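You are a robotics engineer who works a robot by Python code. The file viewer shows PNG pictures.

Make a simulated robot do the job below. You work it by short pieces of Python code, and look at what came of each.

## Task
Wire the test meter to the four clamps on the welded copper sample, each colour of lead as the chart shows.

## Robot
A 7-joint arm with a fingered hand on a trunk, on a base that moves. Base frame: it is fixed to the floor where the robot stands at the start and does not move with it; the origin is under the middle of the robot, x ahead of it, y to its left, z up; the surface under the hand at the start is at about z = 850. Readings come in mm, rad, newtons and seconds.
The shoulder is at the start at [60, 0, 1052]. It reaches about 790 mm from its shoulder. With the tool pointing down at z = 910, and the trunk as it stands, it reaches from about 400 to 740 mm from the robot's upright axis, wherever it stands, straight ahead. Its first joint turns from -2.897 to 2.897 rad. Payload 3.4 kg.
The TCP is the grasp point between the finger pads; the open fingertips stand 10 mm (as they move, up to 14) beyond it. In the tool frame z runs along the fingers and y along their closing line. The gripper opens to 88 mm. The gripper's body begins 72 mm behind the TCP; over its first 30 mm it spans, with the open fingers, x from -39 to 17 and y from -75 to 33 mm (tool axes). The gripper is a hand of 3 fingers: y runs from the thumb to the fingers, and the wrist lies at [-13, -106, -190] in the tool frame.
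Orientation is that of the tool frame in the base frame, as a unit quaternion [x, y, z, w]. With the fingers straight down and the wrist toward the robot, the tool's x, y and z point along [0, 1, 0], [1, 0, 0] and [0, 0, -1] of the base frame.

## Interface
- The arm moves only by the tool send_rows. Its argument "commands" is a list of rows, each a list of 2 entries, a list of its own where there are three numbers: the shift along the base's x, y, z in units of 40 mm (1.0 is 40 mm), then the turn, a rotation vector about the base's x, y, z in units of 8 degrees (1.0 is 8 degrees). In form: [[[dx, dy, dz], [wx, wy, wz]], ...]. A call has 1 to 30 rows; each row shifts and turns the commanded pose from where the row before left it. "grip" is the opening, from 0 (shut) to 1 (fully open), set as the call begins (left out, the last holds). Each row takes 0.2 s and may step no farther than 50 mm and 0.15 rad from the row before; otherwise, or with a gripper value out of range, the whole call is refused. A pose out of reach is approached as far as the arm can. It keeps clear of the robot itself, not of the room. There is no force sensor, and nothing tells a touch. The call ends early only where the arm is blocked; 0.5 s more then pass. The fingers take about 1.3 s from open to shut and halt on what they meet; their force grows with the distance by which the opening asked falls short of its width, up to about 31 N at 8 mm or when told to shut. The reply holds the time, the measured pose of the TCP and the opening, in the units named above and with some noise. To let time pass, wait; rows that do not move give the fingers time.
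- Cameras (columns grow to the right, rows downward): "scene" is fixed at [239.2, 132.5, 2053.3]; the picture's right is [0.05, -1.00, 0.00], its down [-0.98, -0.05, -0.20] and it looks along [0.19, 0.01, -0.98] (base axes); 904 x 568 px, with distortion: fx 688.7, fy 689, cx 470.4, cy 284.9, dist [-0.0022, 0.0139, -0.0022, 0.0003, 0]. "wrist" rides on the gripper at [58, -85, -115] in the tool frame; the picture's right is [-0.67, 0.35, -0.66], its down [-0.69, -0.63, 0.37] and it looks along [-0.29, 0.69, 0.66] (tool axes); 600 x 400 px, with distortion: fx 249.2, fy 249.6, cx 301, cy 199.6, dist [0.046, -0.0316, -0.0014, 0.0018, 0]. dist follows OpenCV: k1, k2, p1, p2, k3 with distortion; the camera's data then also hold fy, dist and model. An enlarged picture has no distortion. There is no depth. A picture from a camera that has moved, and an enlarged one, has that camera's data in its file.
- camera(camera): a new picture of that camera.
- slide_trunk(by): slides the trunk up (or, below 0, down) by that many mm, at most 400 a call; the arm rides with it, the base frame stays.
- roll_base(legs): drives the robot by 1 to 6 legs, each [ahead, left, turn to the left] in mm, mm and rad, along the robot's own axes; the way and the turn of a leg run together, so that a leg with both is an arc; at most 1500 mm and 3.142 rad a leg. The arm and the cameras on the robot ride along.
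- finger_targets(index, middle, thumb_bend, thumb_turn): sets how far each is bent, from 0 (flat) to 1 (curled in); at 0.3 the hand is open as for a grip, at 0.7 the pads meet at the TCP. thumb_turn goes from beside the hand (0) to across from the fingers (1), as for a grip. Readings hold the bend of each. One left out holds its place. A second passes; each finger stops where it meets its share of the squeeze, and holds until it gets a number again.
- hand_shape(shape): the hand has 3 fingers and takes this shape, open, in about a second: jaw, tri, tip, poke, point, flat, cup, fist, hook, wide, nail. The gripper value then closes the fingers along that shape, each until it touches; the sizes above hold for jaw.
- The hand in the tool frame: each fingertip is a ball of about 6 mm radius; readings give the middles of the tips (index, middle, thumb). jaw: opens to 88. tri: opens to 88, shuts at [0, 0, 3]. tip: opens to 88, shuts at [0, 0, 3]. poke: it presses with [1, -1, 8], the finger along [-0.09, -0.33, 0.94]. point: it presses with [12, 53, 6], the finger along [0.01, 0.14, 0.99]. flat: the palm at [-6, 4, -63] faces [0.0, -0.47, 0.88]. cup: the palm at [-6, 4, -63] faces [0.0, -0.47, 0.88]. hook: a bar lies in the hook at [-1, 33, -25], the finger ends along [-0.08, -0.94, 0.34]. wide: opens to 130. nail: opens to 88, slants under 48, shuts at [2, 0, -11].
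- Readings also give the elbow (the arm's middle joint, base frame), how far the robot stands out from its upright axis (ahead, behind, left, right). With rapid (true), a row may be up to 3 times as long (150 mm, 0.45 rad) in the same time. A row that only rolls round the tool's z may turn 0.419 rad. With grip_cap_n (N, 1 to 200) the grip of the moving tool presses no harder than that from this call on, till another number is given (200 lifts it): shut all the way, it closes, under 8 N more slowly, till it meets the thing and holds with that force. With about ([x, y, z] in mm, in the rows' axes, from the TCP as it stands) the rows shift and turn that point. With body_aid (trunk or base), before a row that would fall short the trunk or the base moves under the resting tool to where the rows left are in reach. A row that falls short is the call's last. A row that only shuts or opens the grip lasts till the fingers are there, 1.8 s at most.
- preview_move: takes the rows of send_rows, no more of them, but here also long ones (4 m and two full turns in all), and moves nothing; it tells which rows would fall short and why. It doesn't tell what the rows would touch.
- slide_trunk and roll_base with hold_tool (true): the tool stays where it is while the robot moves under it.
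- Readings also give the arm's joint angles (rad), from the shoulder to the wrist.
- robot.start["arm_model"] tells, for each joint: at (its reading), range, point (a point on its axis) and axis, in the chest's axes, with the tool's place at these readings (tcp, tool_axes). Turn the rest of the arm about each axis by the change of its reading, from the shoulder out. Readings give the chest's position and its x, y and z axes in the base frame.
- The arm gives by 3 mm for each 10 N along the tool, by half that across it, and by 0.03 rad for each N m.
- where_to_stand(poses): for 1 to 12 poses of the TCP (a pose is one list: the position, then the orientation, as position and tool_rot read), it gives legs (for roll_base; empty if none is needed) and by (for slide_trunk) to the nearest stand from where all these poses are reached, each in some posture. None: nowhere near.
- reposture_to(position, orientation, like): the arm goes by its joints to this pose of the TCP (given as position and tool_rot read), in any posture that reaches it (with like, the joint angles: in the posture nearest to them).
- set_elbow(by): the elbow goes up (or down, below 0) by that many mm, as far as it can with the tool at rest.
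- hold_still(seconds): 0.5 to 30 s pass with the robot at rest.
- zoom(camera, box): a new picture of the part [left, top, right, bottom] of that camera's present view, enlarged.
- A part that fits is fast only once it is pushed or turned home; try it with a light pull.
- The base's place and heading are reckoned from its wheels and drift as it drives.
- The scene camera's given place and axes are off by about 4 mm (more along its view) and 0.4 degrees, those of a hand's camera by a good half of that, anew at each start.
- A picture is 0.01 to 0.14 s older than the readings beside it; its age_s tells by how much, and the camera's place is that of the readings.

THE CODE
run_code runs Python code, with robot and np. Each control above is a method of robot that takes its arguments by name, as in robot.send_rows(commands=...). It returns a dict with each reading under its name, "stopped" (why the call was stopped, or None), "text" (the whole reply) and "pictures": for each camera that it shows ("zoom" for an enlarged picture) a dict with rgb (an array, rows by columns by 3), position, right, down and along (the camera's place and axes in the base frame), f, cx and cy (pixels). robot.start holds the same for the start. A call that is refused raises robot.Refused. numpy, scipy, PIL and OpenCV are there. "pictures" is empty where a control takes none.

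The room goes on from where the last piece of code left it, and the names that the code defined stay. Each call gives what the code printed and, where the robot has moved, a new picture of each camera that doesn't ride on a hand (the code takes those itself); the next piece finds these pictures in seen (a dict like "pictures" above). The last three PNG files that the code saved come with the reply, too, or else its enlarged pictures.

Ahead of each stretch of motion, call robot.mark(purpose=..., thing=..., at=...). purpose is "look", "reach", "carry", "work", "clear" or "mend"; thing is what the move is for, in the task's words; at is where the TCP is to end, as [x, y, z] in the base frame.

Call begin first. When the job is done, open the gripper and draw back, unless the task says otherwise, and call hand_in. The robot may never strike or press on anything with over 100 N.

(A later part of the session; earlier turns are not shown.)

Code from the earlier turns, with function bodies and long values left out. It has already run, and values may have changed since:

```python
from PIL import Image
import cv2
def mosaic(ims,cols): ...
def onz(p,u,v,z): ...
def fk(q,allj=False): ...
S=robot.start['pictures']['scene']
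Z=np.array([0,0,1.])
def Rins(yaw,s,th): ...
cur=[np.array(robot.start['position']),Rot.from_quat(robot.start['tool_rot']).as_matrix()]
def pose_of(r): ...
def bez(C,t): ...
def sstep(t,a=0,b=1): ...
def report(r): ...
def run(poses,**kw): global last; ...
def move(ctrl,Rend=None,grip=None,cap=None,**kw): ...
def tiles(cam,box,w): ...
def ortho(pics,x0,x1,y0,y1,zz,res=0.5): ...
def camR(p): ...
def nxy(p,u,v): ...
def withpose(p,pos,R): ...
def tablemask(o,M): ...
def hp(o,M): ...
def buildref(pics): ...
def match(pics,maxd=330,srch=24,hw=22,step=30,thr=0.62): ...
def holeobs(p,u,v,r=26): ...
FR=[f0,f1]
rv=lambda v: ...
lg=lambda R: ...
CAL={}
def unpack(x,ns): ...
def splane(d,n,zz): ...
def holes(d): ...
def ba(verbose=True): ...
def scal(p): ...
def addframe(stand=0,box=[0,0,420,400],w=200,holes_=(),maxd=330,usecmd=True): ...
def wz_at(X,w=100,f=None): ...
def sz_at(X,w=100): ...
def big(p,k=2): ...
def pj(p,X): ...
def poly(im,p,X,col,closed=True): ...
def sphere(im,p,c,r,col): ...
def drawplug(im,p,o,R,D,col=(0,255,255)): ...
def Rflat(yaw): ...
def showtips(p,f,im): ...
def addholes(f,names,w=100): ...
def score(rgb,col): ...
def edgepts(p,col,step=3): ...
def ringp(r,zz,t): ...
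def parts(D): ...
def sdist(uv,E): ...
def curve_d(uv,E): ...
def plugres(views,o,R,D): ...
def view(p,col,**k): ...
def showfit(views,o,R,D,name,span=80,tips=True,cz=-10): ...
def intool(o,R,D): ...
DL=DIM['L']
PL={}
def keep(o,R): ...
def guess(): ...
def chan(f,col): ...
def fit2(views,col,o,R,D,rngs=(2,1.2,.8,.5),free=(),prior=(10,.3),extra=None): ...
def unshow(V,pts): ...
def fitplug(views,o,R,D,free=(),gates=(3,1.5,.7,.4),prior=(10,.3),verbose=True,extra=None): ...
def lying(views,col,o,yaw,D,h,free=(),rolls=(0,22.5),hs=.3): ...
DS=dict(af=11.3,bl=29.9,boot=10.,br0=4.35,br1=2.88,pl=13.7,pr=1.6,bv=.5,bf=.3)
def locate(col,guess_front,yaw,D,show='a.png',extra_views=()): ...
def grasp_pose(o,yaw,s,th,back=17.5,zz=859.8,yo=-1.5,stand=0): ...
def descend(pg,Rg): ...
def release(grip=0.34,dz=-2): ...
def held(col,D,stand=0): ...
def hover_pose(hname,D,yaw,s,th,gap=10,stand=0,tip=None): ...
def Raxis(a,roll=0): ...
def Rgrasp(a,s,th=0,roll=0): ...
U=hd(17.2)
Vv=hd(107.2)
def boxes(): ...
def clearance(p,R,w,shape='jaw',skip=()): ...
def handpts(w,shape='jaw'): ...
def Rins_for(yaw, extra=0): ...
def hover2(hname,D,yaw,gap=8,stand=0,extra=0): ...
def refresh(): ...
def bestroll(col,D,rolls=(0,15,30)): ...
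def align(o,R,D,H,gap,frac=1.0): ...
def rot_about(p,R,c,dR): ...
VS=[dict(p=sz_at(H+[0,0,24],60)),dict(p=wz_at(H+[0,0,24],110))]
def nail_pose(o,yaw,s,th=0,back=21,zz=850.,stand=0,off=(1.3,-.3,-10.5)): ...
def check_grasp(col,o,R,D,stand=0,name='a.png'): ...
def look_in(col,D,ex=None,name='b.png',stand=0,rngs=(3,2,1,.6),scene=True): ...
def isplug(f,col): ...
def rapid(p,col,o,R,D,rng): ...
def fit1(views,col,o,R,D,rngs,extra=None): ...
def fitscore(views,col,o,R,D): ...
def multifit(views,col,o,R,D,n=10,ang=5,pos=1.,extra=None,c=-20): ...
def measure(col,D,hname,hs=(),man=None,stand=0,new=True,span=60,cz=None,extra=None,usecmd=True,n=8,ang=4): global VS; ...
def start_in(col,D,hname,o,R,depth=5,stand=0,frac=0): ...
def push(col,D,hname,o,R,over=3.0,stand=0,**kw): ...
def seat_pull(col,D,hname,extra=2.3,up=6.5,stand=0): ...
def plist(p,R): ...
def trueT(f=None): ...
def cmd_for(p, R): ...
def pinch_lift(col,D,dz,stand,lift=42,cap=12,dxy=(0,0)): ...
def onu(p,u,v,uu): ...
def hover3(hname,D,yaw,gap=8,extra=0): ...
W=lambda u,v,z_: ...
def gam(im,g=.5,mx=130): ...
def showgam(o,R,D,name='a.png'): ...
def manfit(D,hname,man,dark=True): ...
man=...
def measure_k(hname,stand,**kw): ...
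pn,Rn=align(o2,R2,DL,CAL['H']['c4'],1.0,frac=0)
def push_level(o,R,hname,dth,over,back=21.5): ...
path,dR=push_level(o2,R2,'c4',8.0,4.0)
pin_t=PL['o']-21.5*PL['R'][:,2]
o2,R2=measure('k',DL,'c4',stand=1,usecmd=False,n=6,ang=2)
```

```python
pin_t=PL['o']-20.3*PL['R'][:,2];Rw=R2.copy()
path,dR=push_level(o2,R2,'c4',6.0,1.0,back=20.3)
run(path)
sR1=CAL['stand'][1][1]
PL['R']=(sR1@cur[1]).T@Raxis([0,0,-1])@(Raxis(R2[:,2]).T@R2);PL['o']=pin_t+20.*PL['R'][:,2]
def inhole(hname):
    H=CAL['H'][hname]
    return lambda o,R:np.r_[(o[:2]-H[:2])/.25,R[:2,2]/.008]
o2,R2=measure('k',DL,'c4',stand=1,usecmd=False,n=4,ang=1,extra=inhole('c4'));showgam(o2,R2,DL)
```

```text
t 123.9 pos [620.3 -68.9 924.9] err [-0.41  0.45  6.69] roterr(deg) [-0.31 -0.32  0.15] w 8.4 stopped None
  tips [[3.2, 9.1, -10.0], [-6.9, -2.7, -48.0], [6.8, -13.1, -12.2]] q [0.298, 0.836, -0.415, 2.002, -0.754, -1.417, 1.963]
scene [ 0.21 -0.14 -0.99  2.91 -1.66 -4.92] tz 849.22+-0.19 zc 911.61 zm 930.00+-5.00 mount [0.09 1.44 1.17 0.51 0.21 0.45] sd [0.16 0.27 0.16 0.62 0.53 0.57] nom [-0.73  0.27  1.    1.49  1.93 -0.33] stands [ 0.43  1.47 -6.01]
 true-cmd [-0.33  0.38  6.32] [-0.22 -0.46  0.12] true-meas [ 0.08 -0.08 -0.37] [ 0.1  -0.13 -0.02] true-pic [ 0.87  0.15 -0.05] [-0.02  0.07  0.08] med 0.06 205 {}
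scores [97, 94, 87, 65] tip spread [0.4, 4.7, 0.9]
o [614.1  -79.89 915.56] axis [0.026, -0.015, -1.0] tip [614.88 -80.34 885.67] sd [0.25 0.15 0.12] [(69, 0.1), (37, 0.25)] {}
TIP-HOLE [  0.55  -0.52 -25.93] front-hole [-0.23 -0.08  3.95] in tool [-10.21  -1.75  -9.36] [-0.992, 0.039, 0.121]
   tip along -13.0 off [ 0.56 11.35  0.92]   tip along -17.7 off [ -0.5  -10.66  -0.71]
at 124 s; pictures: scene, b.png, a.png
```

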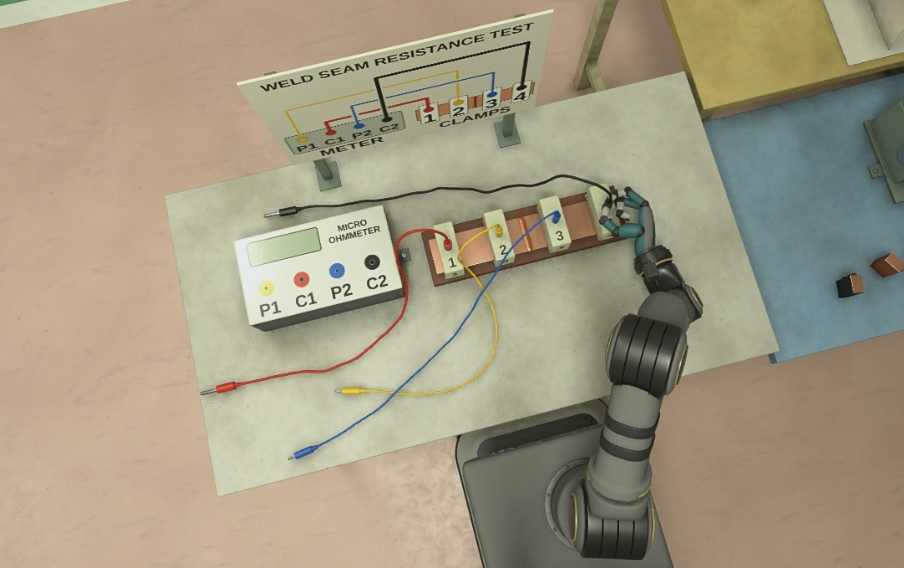

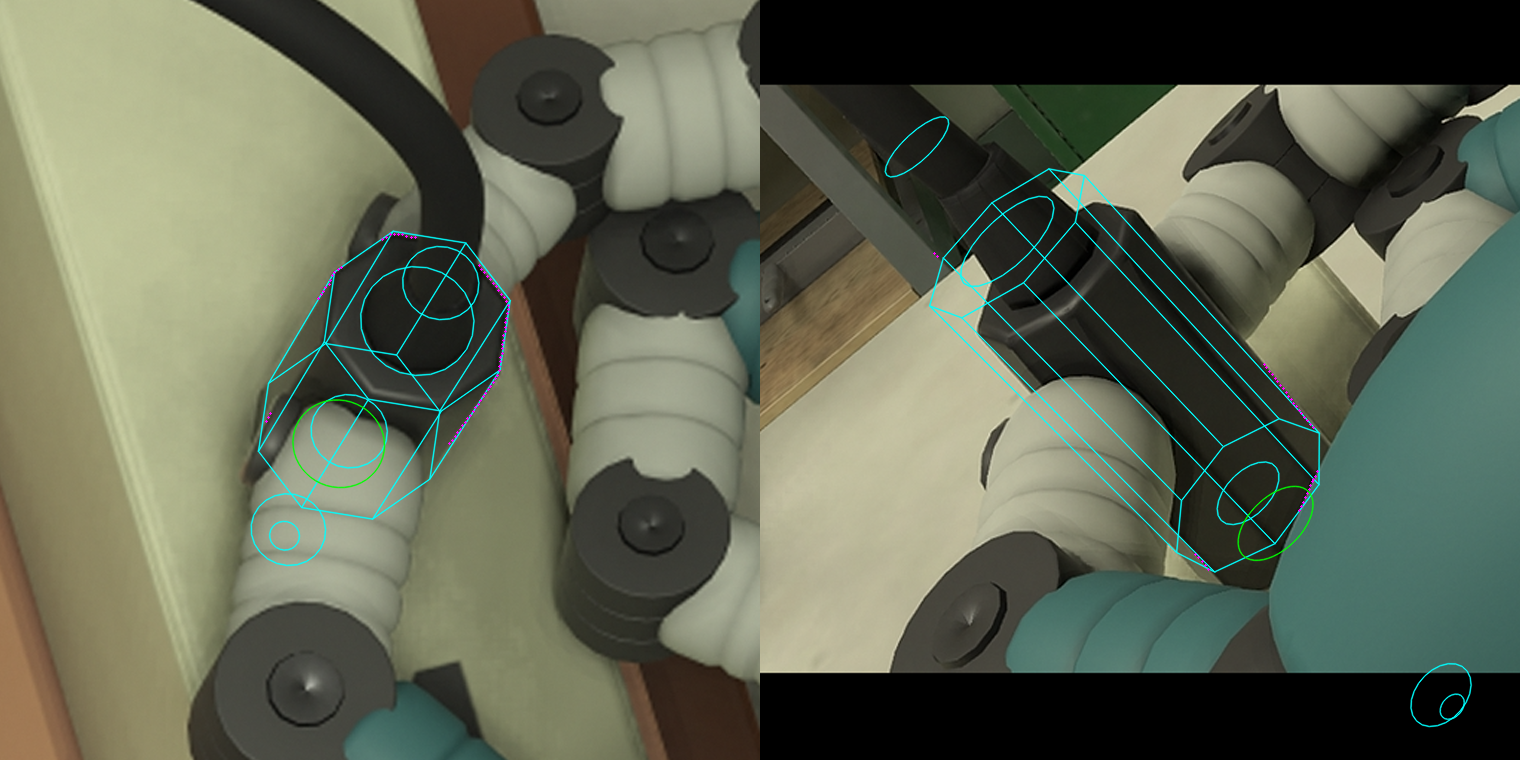

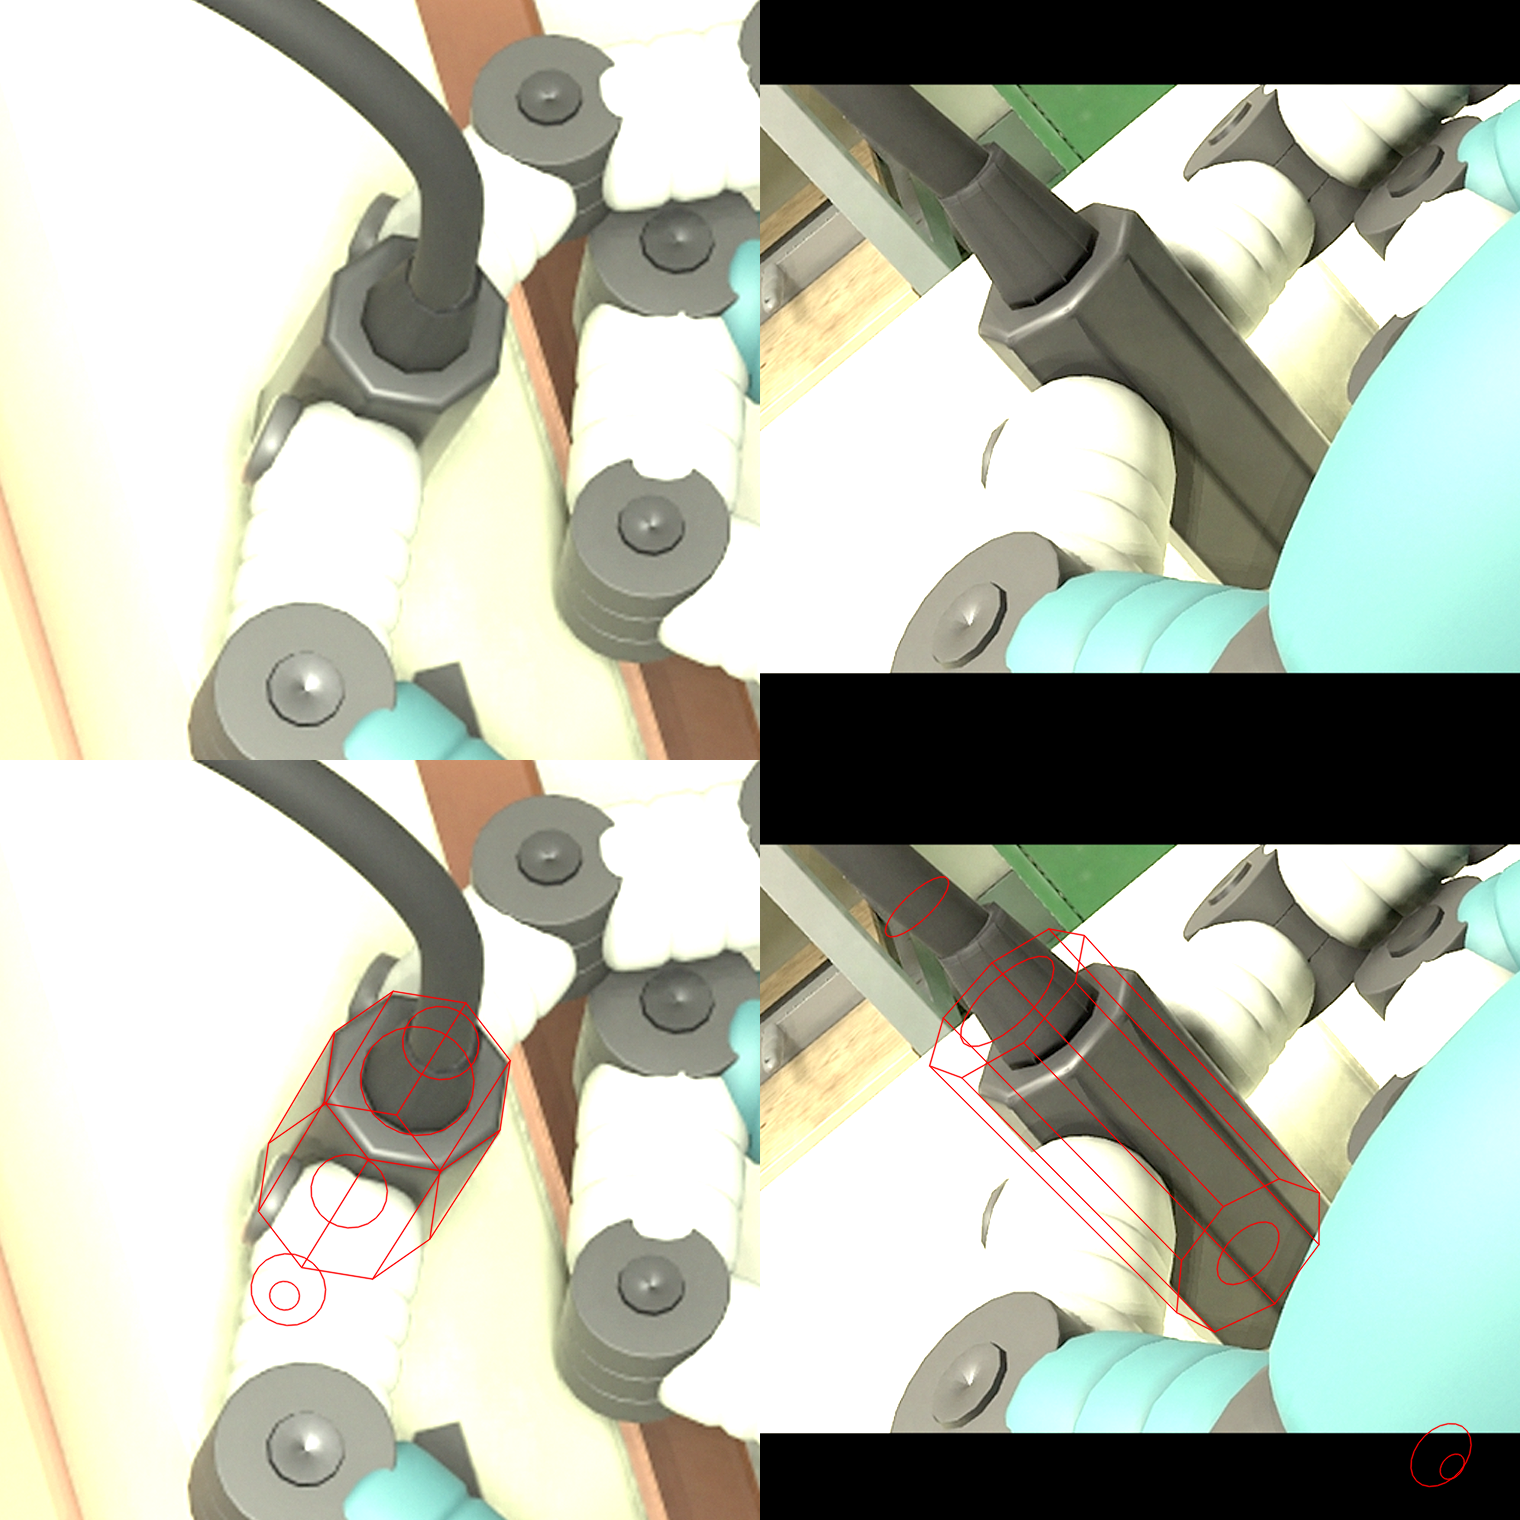

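```python
man=[dict(base=[(362,322),(385,365),(445,366),(472,328)],top=[(412,303),(440,315),(474,292)],rear=[(328,340),(369,394),(440,407),(496,371),(504,308)],body=[(268,388),(300,328),(425,481),(470,412)]),
     dict(top=[(944,203),(996,144)],base=[(1010,308),(1097,234)],body=[(980,332),(1032,389),(1172,528),(1218,578),(1136,211),(1330,443)])]
o2,R2=manfit(DL,'c4',man)
```

```text
o [614.85 -80.27 911.24] axis [0.003, -0.004, -1.0] tip [614.95 -80.38 881.34] sd [0.13 0.07 0.06] [(4, 0.13), (3, 0.12), (5, 0.16), (4, 0.11), (2, 0.16), (2, 0.08), (6, 0.23)] {}
TIP-HOLE [  0.61  -0.56 -30.27] front-hole [ 0.52 -0.45 -0.37] in tool [-14.49  -0.88  -8.84] [-0.993, 0.014, 0.121]
at 124 s; pictures: a.png
```

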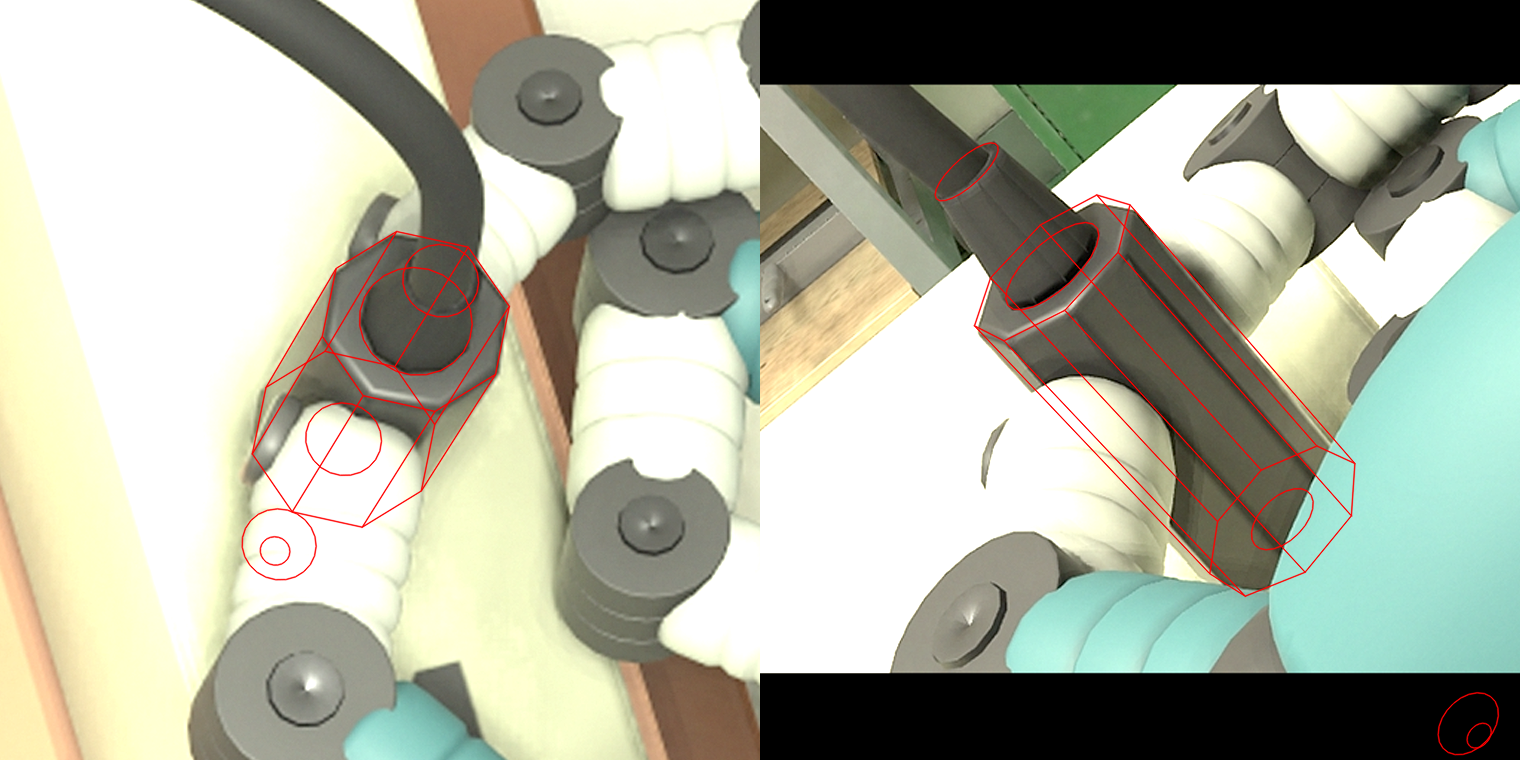

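```python
p0=cur[0].copy();ow,Rw=o2.copy(),R2.copy()
run([(p0+[0,0,d],cur[1]) for d in (-.5,3,8,10.5)])
def recheck(col,D,hname,ow,Rw,stand):
    global VS
    f=addframe(stand=stand,box=[0,0,600,400],maxd=450,usecmd=False);ba(1);keep(ow,Rw);s=np.sign(PL['R'][0,2])
    VS=[dict(p=sz_at(ow-Rw[:,2]*20,60),sw=1.5),dict(p=wz_at(ow-Rw[:,2]*(17 if s<0 else 10),120 if s<0 else 200))]
    for V in VS: V['E']=np.zeros((0,2))
    showfit(VS,ow,Rw,D,'b.png',span=60,tips=False,cz=-14)
    if col=='k': showgam(ow,Rw,D)
recheck('k',DL,'c4',ow,Rw,1)
okl,Rkl,yawkl=locate('k',onz(scal(S),279,214,857),98,DL,show='c.png')
print(okl@U,okl@Vv,yawkl)
```

```text
t 125.0 pos [619.3 -69.1 928. ] err [-1.41  0.25 -0.71] roterr(deg) [-0.26  0.18 -0.06] w 7.9 stopped None
  tips [[3.2, 9.1, -10.0], [-6.9, -2.7, -48.0], [3.4, -12.4, -12.5]] q [0.297, 0.812, -0.419, 2.018, -0.764, -1.403, 1.974]
scene [ 0.18 -0.15 -0.94  2.93 -1.66 -4.9 ] tz 849.21+-0.19 zc 911.60 zm 930.00+-5.00 mount [0.08 1.43 1.17 0.52 0.22 0.46] sd [0.16 0.27 0.16 0.61 0.53 0.56] nom [-0.74  0.29  0.99  1.46  1.9  -0.33] stands [ 0.47  1.4  -5.82]
 true-cmd [-0.82  0.21 -1.41] [-0.21  0.18  0.02] true-meas [ 0.6  -0.05 -0.7 ] [ 0.06 -0.    0.08] true-pic [-0.12  1.29  0.68] [ 0.09 -0.04  0.12] med 0.06 208 {}
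o [594.73 497.99 857.24] axis [-0.262, 0.965, 0.003] tip [586.9  526.84 857.33] sd [0.16 0.1  0.4 ] [(174, 0.06)] {}
o [594.77 498.   857.24] axis [-0.261, 0.965, 0.003] tip [586.97 526.86 857.34] sd [0.16 0.1  0.4 ] [(178, 0.06)] {}
715.4358590430271 299.84950907511006 105.134805541907
at 125 s; pictures: scene, b.png, a.png, c.png
```

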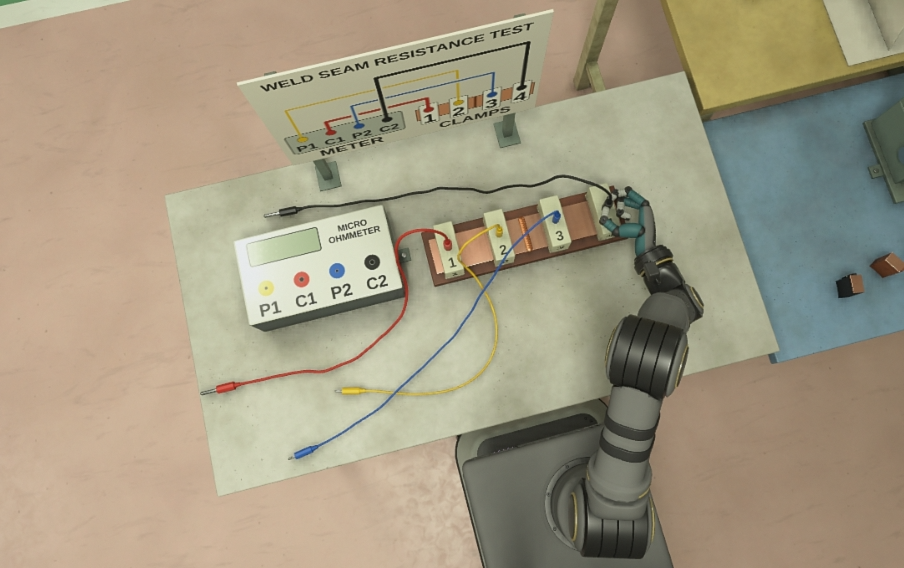

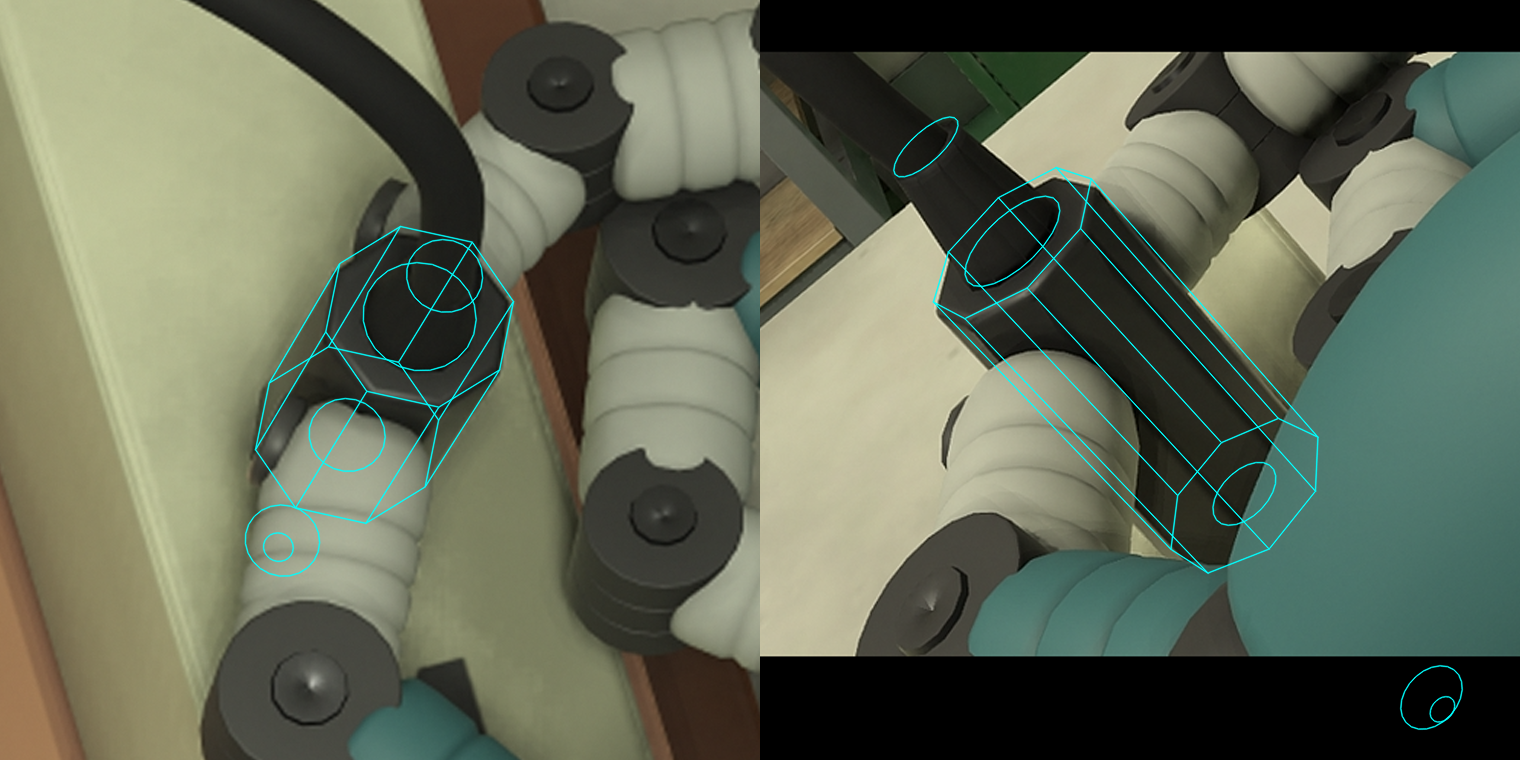

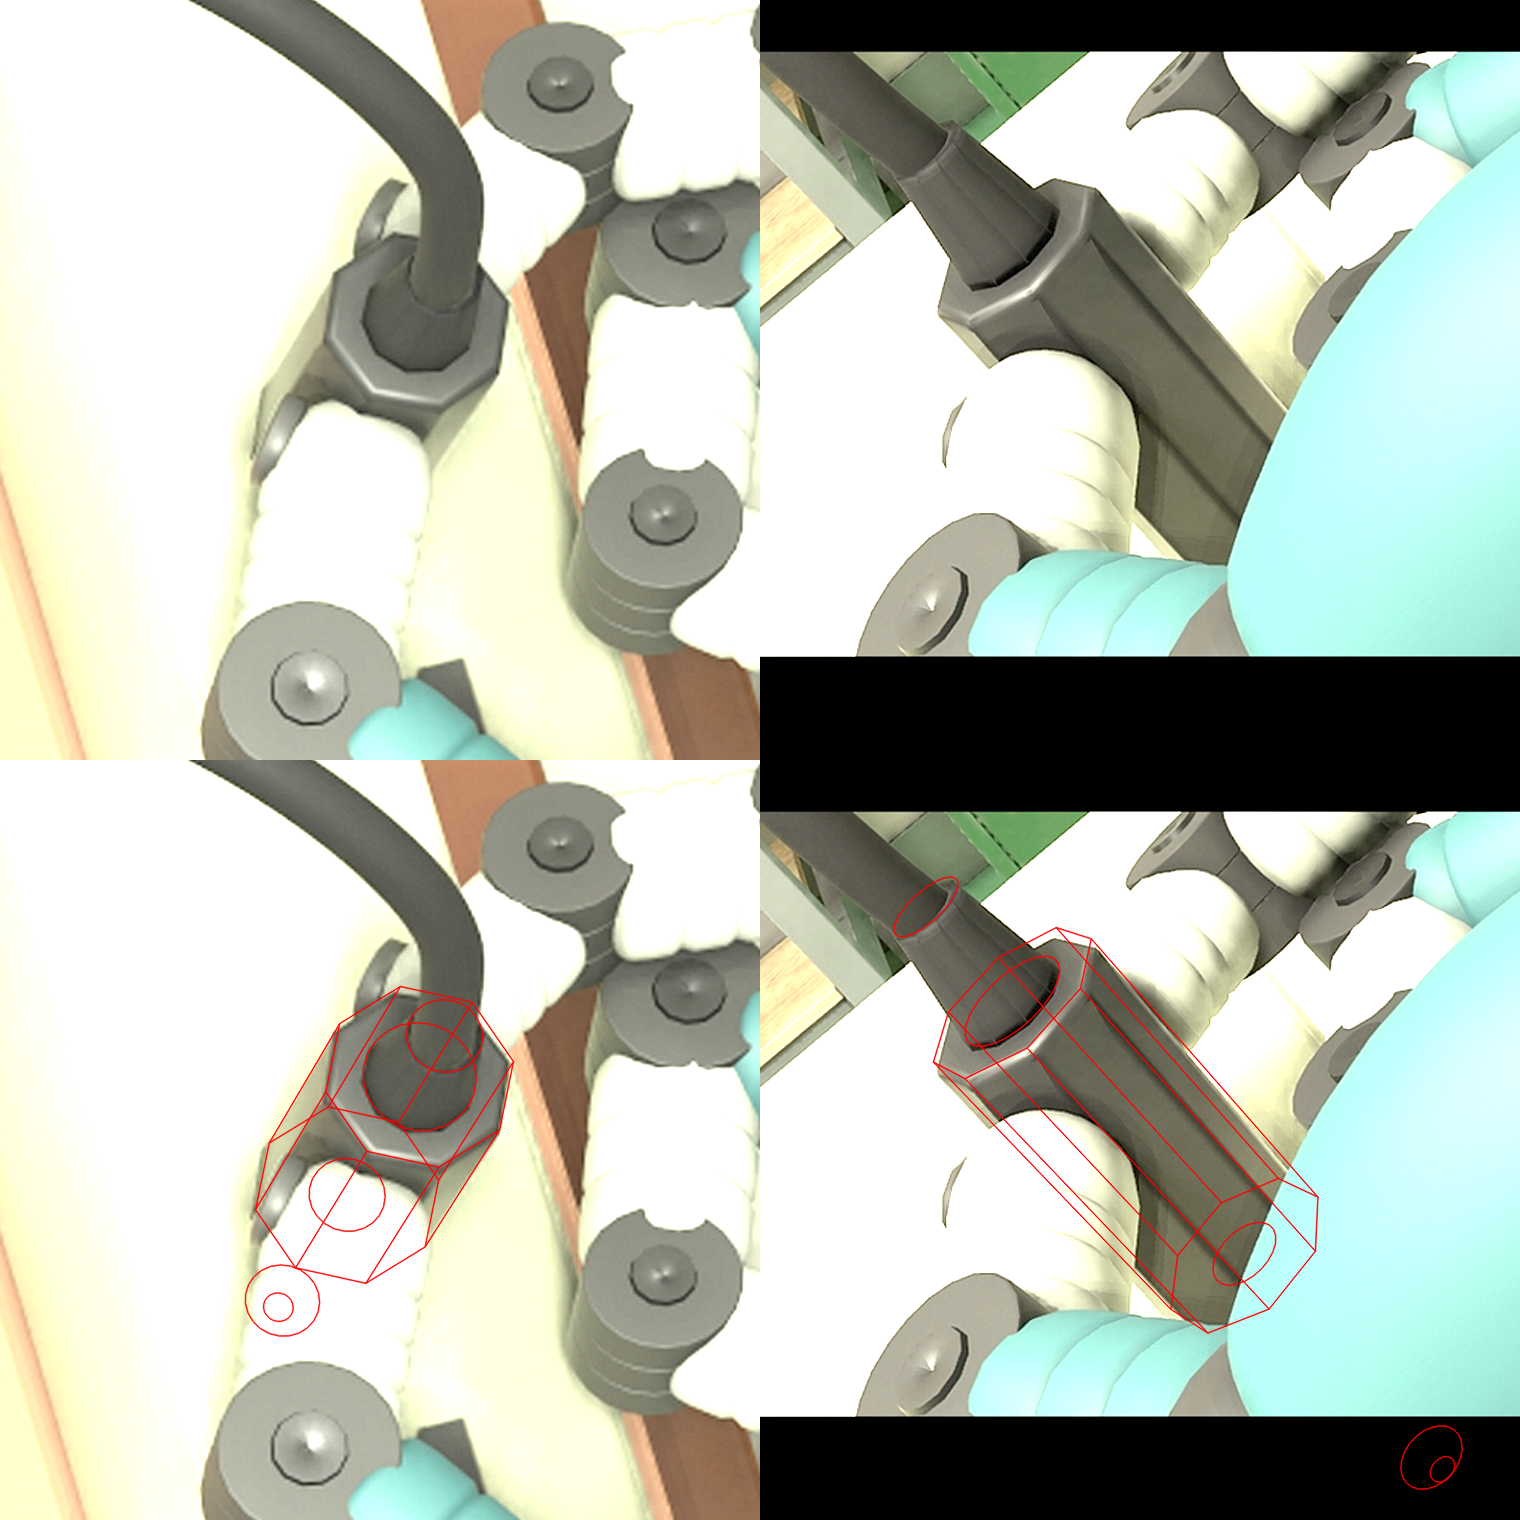

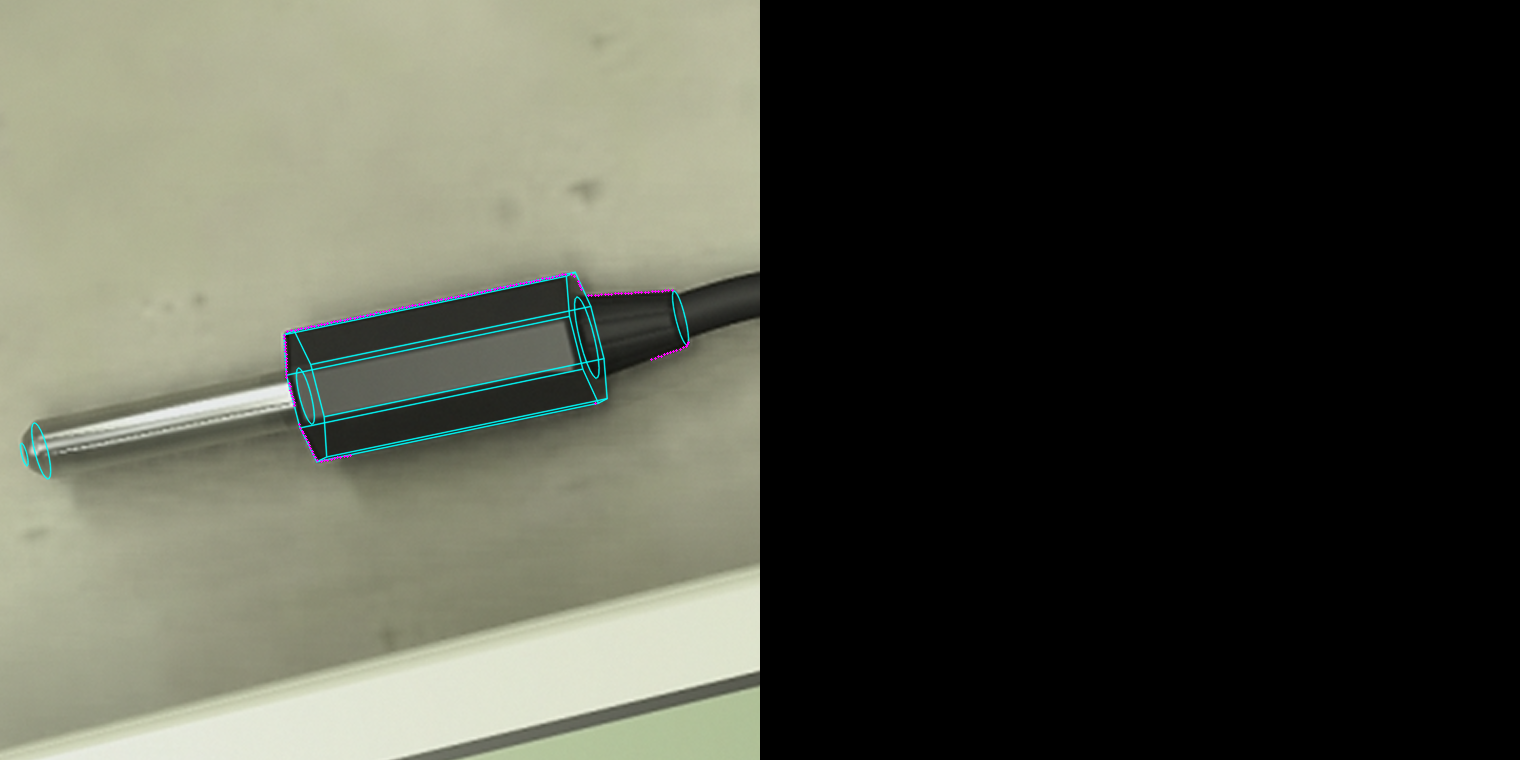

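```python
for q4 in (0.2,0.5,0.9,2.3,2.4,2.5,2.56):
    q=np.zeros(7);q[3]=q4;p,R,pts,axs=fk(q,True);print(q4,round(np.linalg.norm(pts[5]-pts[1])),end='; ')
print()
def loc_px(col,D,tip,boot,name):
    t=onz(scal(S),*tip,856.5);b=onz(scal(S),*boot,856.5);a=(t-b)/np.linalg.norm(t-b);yaw=np.degrees(np.arctan2(a[1],a[0]))
    o=(t+b)/2+a*(40-(40+D['pl'])/2)
    return locate(col,o,yaw,D,show=name)
obl,Rbl,yawbl=loc_px('b',DS,(288,459),(316,448),'a.png')
oyl,Ryl,yawyl=loc_px('y',DS,(335,391),(364,391),'b.png')
orl,Rrl,yawrl=loc_px('r',DL,(201,393),(240,383),'c.png')
LP=dict(k=(okl,yawkl),b=(obl,yawbl),r=(orl,yawrl),y=(oyl,yawyl))
for V0 in (40,70,100,130):
    sh=W(95,V0,1052);s=''
    for k,(o,yw) in LP.items():
        p,R=nail_pose(o,yw,1,10,zz=846);s+=' %s %.0f'%(k,np.linalg.norm(p+R@[-13,-106,-190]-sh))
    for hn in ('C2','P1'):
        R=Rins(-40,1,6);s+=' %s %.0f'%(hn,np.linalg.norm(CAL['H'][hn]+[0,0,30]+R@[-13,-106,-180]-sh))
    print(V0,s)
print({k:(round(o@U),round(o@Vv),round(y)) for k,(o,y) in LP.items()})
```

```text
0.2 575; 0.5 570; 0.9 544; 2.3 299; 2.4 275; 2.5 250; 2.56 234; 
o [169.89 428.7  856.11] axis [-0.445, 0.895, 0.001] tip [163.78 440.96 856.12] sd [0.05 0.09 0.32] [(272, 0.03)] {}
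o [169.91 428.69 856.12] axis [-0.445, 0.896, 0.003] tip [163.81 440.96 856.15] sd [0.05 0.09 0.32] [(265, 0.05)] {}
o [282.56 358.52 856.08] axis [-0.067, 0.998, 0.002] tip [281.64 372.19 856.11] sd [0.04 0.08 0.33] [(260, 0.05)] {}
o [282.57 358.53 856.07] axis [-0.067, 0.998, 0.001] tip [281.66 372.2  856.09] sd [0.04 0.07 0.32] [(266, 0.03)] {}
o [274.18 573.22 857.23] axis [-0.295, 0.956, 0.0] tip [265.36 601.79 857.23] sd [0.08 0.12 0.38] [(282, 0.04)] {}
o [274.21 573.23 857.2 ] axis [-0.294, 0.956, -0.001] tip [265.42 601.81 857.17] sd [0.08 0.12 0.41] [(259, 0.08)] {}
40  k 550 b 258 r 428 y 243 C2 356 P1 483
70  k 539 b 231 r 403 y 222 C2 340 P1 460
100  k 531 b 204 r 379 y 203 C2 325 P1 437
130  k 524 b 179 r 356 y 187 C2 313 P1 415
{'k': (715, 300, 105), 'b': (289, 359, 116), 'r': (431, 467, 107), 'y': (376, 259, 94)}
at 125 s; pictures: a.png, b.png, c.png
```

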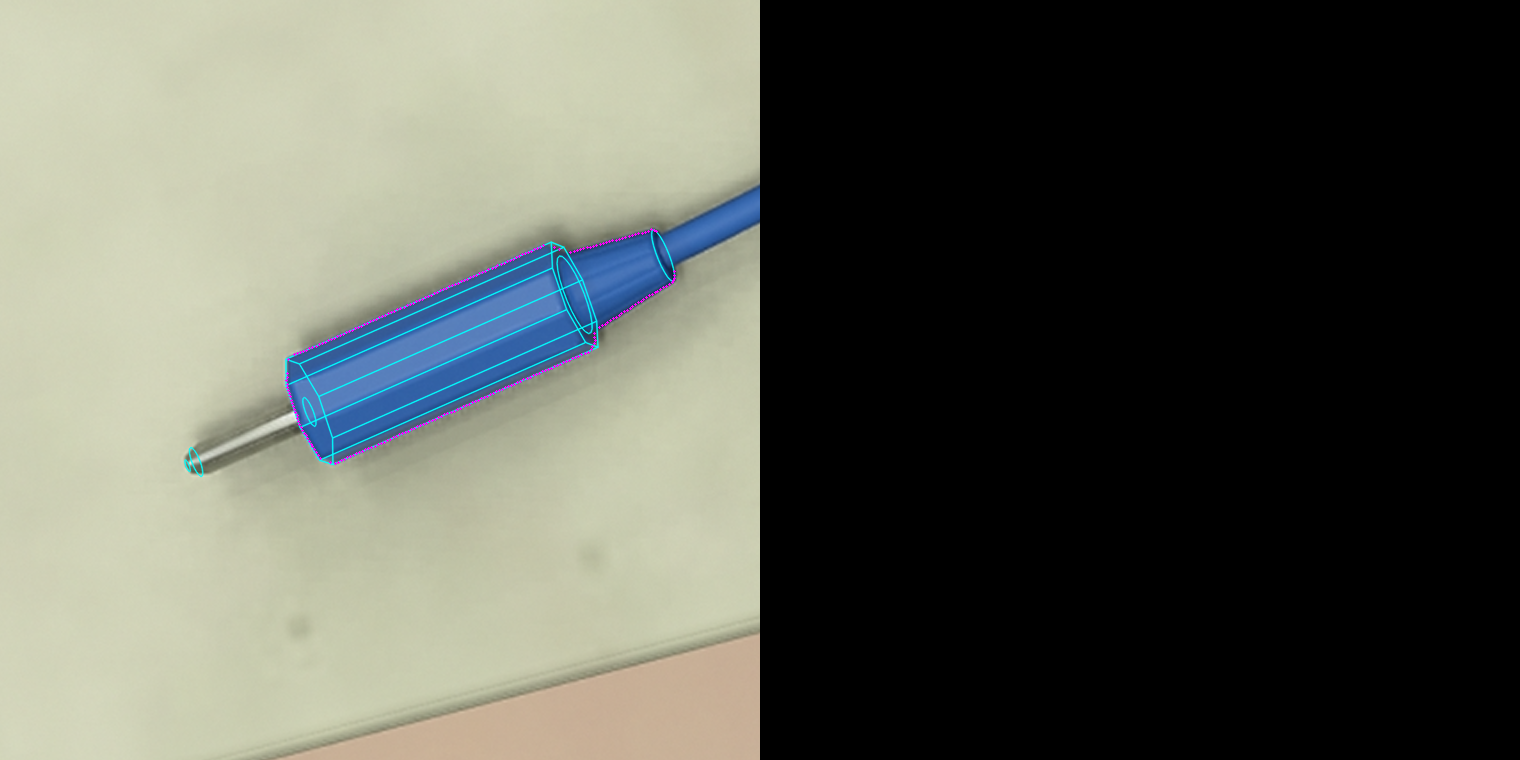

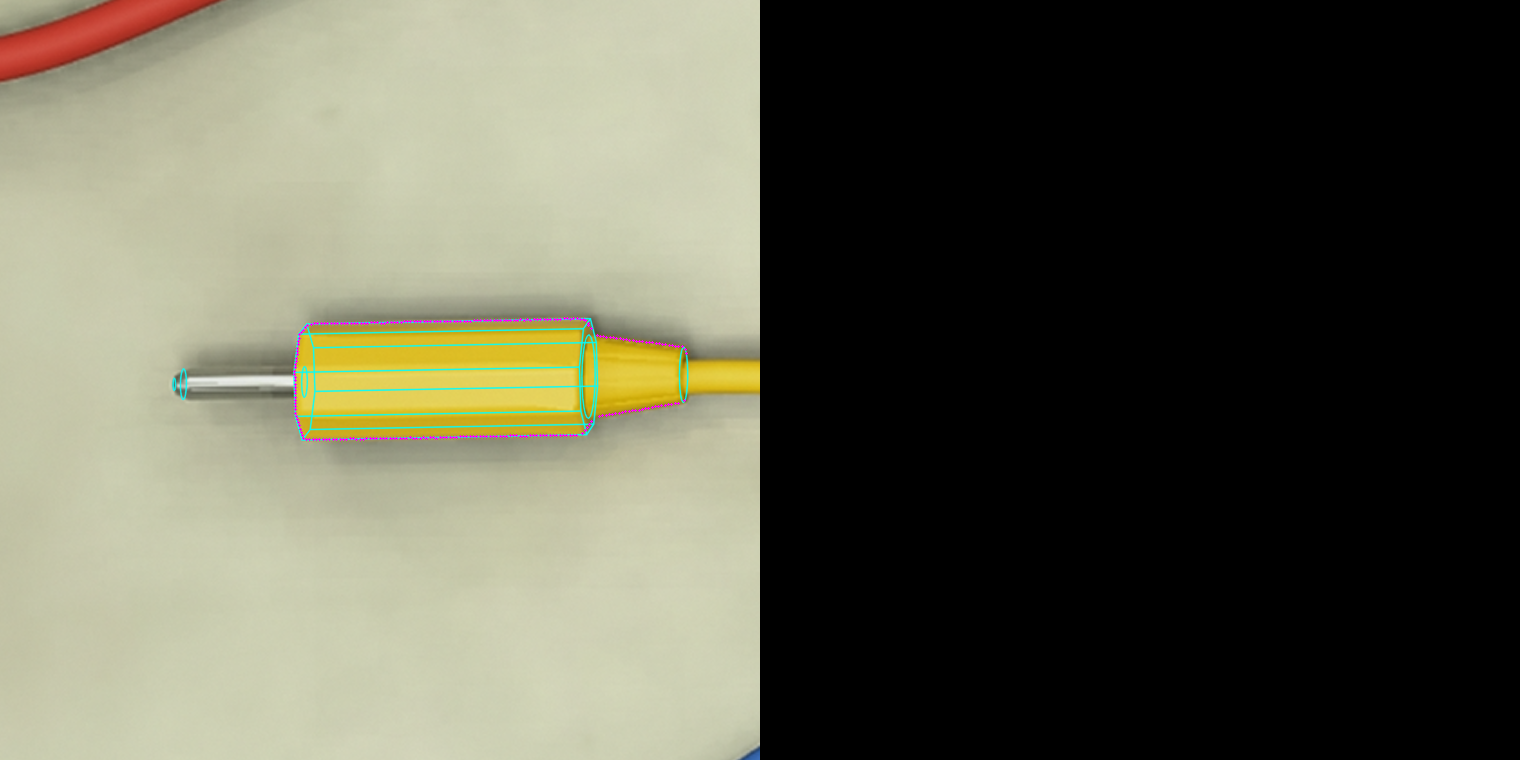

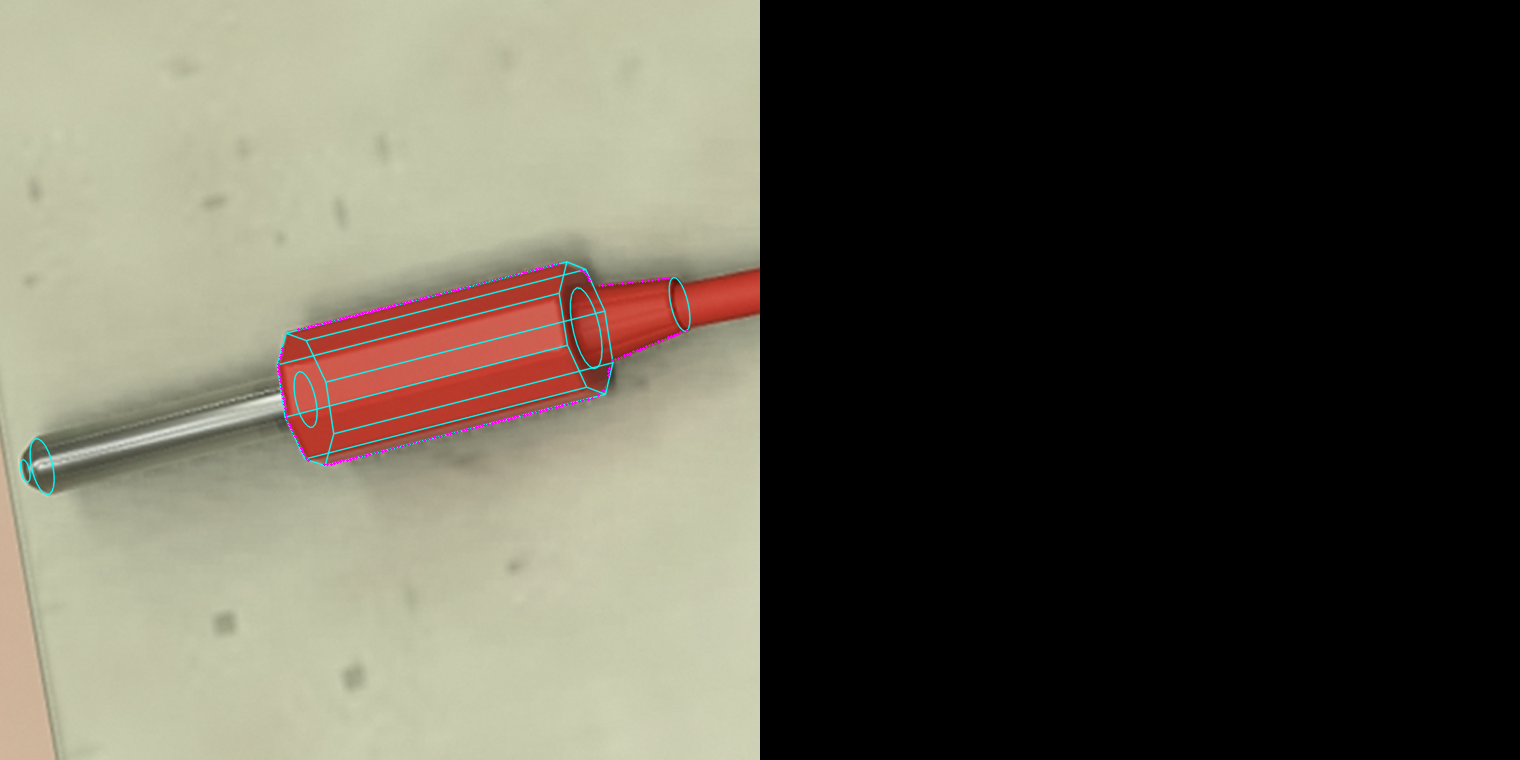

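```python
import inspect
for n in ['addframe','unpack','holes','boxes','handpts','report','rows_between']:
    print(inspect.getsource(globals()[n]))
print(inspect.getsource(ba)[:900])
print(len(FR),[ (f['stand'],list(f['H'])) for f in FR])
S2=robot.camera(camera='scene')['pictures']['scene']
Image.fromarray(cv2.resize(S2['rgb'],None,fx=2,fy=2,interpolation=cv2.INTER_CUBIC)).save('a.png')
```

```text
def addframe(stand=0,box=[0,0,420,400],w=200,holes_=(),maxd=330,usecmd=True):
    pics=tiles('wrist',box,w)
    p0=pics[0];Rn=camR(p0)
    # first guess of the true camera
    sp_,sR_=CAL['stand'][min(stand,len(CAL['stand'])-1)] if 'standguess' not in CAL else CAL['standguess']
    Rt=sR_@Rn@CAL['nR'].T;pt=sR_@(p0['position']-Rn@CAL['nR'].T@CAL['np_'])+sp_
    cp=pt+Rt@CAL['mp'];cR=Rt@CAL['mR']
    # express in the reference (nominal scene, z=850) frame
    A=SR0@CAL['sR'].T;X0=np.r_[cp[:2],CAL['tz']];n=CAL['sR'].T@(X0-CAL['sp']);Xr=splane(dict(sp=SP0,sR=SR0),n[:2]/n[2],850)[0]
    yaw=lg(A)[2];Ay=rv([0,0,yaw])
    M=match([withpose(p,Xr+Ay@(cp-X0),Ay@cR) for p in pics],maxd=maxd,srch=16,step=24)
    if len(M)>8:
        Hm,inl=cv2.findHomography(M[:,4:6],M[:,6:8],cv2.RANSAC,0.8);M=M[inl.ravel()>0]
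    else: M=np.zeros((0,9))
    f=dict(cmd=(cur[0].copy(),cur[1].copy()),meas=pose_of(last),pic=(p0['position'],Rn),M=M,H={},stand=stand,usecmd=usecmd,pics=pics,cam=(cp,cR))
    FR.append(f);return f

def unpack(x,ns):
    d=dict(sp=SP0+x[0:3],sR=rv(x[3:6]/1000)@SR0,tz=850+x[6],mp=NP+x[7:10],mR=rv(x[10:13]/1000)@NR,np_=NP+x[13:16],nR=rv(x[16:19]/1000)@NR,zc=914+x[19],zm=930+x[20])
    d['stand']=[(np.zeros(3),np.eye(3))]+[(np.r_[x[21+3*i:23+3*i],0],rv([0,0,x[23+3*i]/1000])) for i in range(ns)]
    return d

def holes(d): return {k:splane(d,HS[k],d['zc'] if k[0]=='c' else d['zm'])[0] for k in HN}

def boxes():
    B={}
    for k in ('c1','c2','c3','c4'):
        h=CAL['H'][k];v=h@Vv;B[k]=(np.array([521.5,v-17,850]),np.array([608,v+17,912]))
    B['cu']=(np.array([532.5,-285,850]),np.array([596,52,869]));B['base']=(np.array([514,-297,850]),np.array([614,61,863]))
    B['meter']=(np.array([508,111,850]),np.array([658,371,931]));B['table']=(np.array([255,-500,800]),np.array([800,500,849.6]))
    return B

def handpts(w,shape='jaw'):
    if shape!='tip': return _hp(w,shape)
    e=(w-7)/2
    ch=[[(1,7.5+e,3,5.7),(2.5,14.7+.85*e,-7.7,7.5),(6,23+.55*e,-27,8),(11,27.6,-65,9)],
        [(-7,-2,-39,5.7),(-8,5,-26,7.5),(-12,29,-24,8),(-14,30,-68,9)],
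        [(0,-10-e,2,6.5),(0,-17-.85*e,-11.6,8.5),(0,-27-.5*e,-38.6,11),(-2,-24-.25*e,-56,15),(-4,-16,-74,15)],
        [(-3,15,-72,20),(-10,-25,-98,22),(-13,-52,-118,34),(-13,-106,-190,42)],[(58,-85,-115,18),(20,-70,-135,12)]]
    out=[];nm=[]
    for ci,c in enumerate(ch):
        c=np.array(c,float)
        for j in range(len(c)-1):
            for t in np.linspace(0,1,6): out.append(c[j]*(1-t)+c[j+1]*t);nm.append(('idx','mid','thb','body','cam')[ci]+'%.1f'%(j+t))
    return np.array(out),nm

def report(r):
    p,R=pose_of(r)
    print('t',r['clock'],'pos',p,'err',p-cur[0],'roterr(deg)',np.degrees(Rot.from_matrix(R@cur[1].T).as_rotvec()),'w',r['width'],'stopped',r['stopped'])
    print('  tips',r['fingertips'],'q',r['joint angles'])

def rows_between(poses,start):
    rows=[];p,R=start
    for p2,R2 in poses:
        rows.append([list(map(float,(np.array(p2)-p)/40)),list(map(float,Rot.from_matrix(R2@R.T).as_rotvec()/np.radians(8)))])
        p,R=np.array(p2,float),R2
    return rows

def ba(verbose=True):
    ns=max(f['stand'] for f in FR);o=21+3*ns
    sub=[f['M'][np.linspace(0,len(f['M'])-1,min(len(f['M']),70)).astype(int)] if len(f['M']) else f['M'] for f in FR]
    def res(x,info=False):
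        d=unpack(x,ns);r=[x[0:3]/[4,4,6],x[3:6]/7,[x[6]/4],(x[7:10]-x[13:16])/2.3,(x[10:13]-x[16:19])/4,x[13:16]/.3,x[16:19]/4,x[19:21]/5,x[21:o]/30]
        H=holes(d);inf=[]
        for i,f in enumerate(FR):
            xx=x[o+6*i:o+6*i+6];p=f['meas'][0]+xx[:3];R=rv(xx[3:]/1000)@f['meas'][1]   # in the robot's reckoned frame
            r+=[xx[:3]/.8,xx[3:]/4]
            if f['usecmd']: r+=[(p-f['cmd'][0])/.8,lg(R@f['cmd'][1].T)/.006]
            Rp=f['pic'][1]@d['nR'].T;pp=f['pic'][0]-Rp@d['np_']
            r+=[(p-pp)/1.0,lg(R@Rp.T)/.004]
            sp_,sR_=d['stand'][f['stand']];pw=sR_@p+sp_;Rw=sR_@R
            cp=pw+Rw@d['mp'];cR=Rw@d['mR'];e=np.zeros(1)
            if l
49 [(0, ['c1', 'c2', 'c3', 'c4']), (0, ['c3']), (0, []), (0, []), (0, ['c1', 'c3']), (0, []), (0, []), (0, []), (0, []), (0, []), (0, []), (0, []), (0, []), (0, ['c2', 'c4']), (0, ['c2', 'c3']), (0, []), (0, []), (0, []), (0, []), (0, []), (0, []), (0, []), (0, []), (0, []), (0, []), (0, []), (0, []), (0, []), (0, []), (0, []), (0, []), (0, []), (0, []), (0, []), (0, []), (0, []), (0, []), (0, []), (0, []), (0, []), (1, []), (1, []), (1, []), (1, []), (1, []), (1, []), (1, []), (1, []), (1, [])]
at 125 s; pictures: a.png
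```

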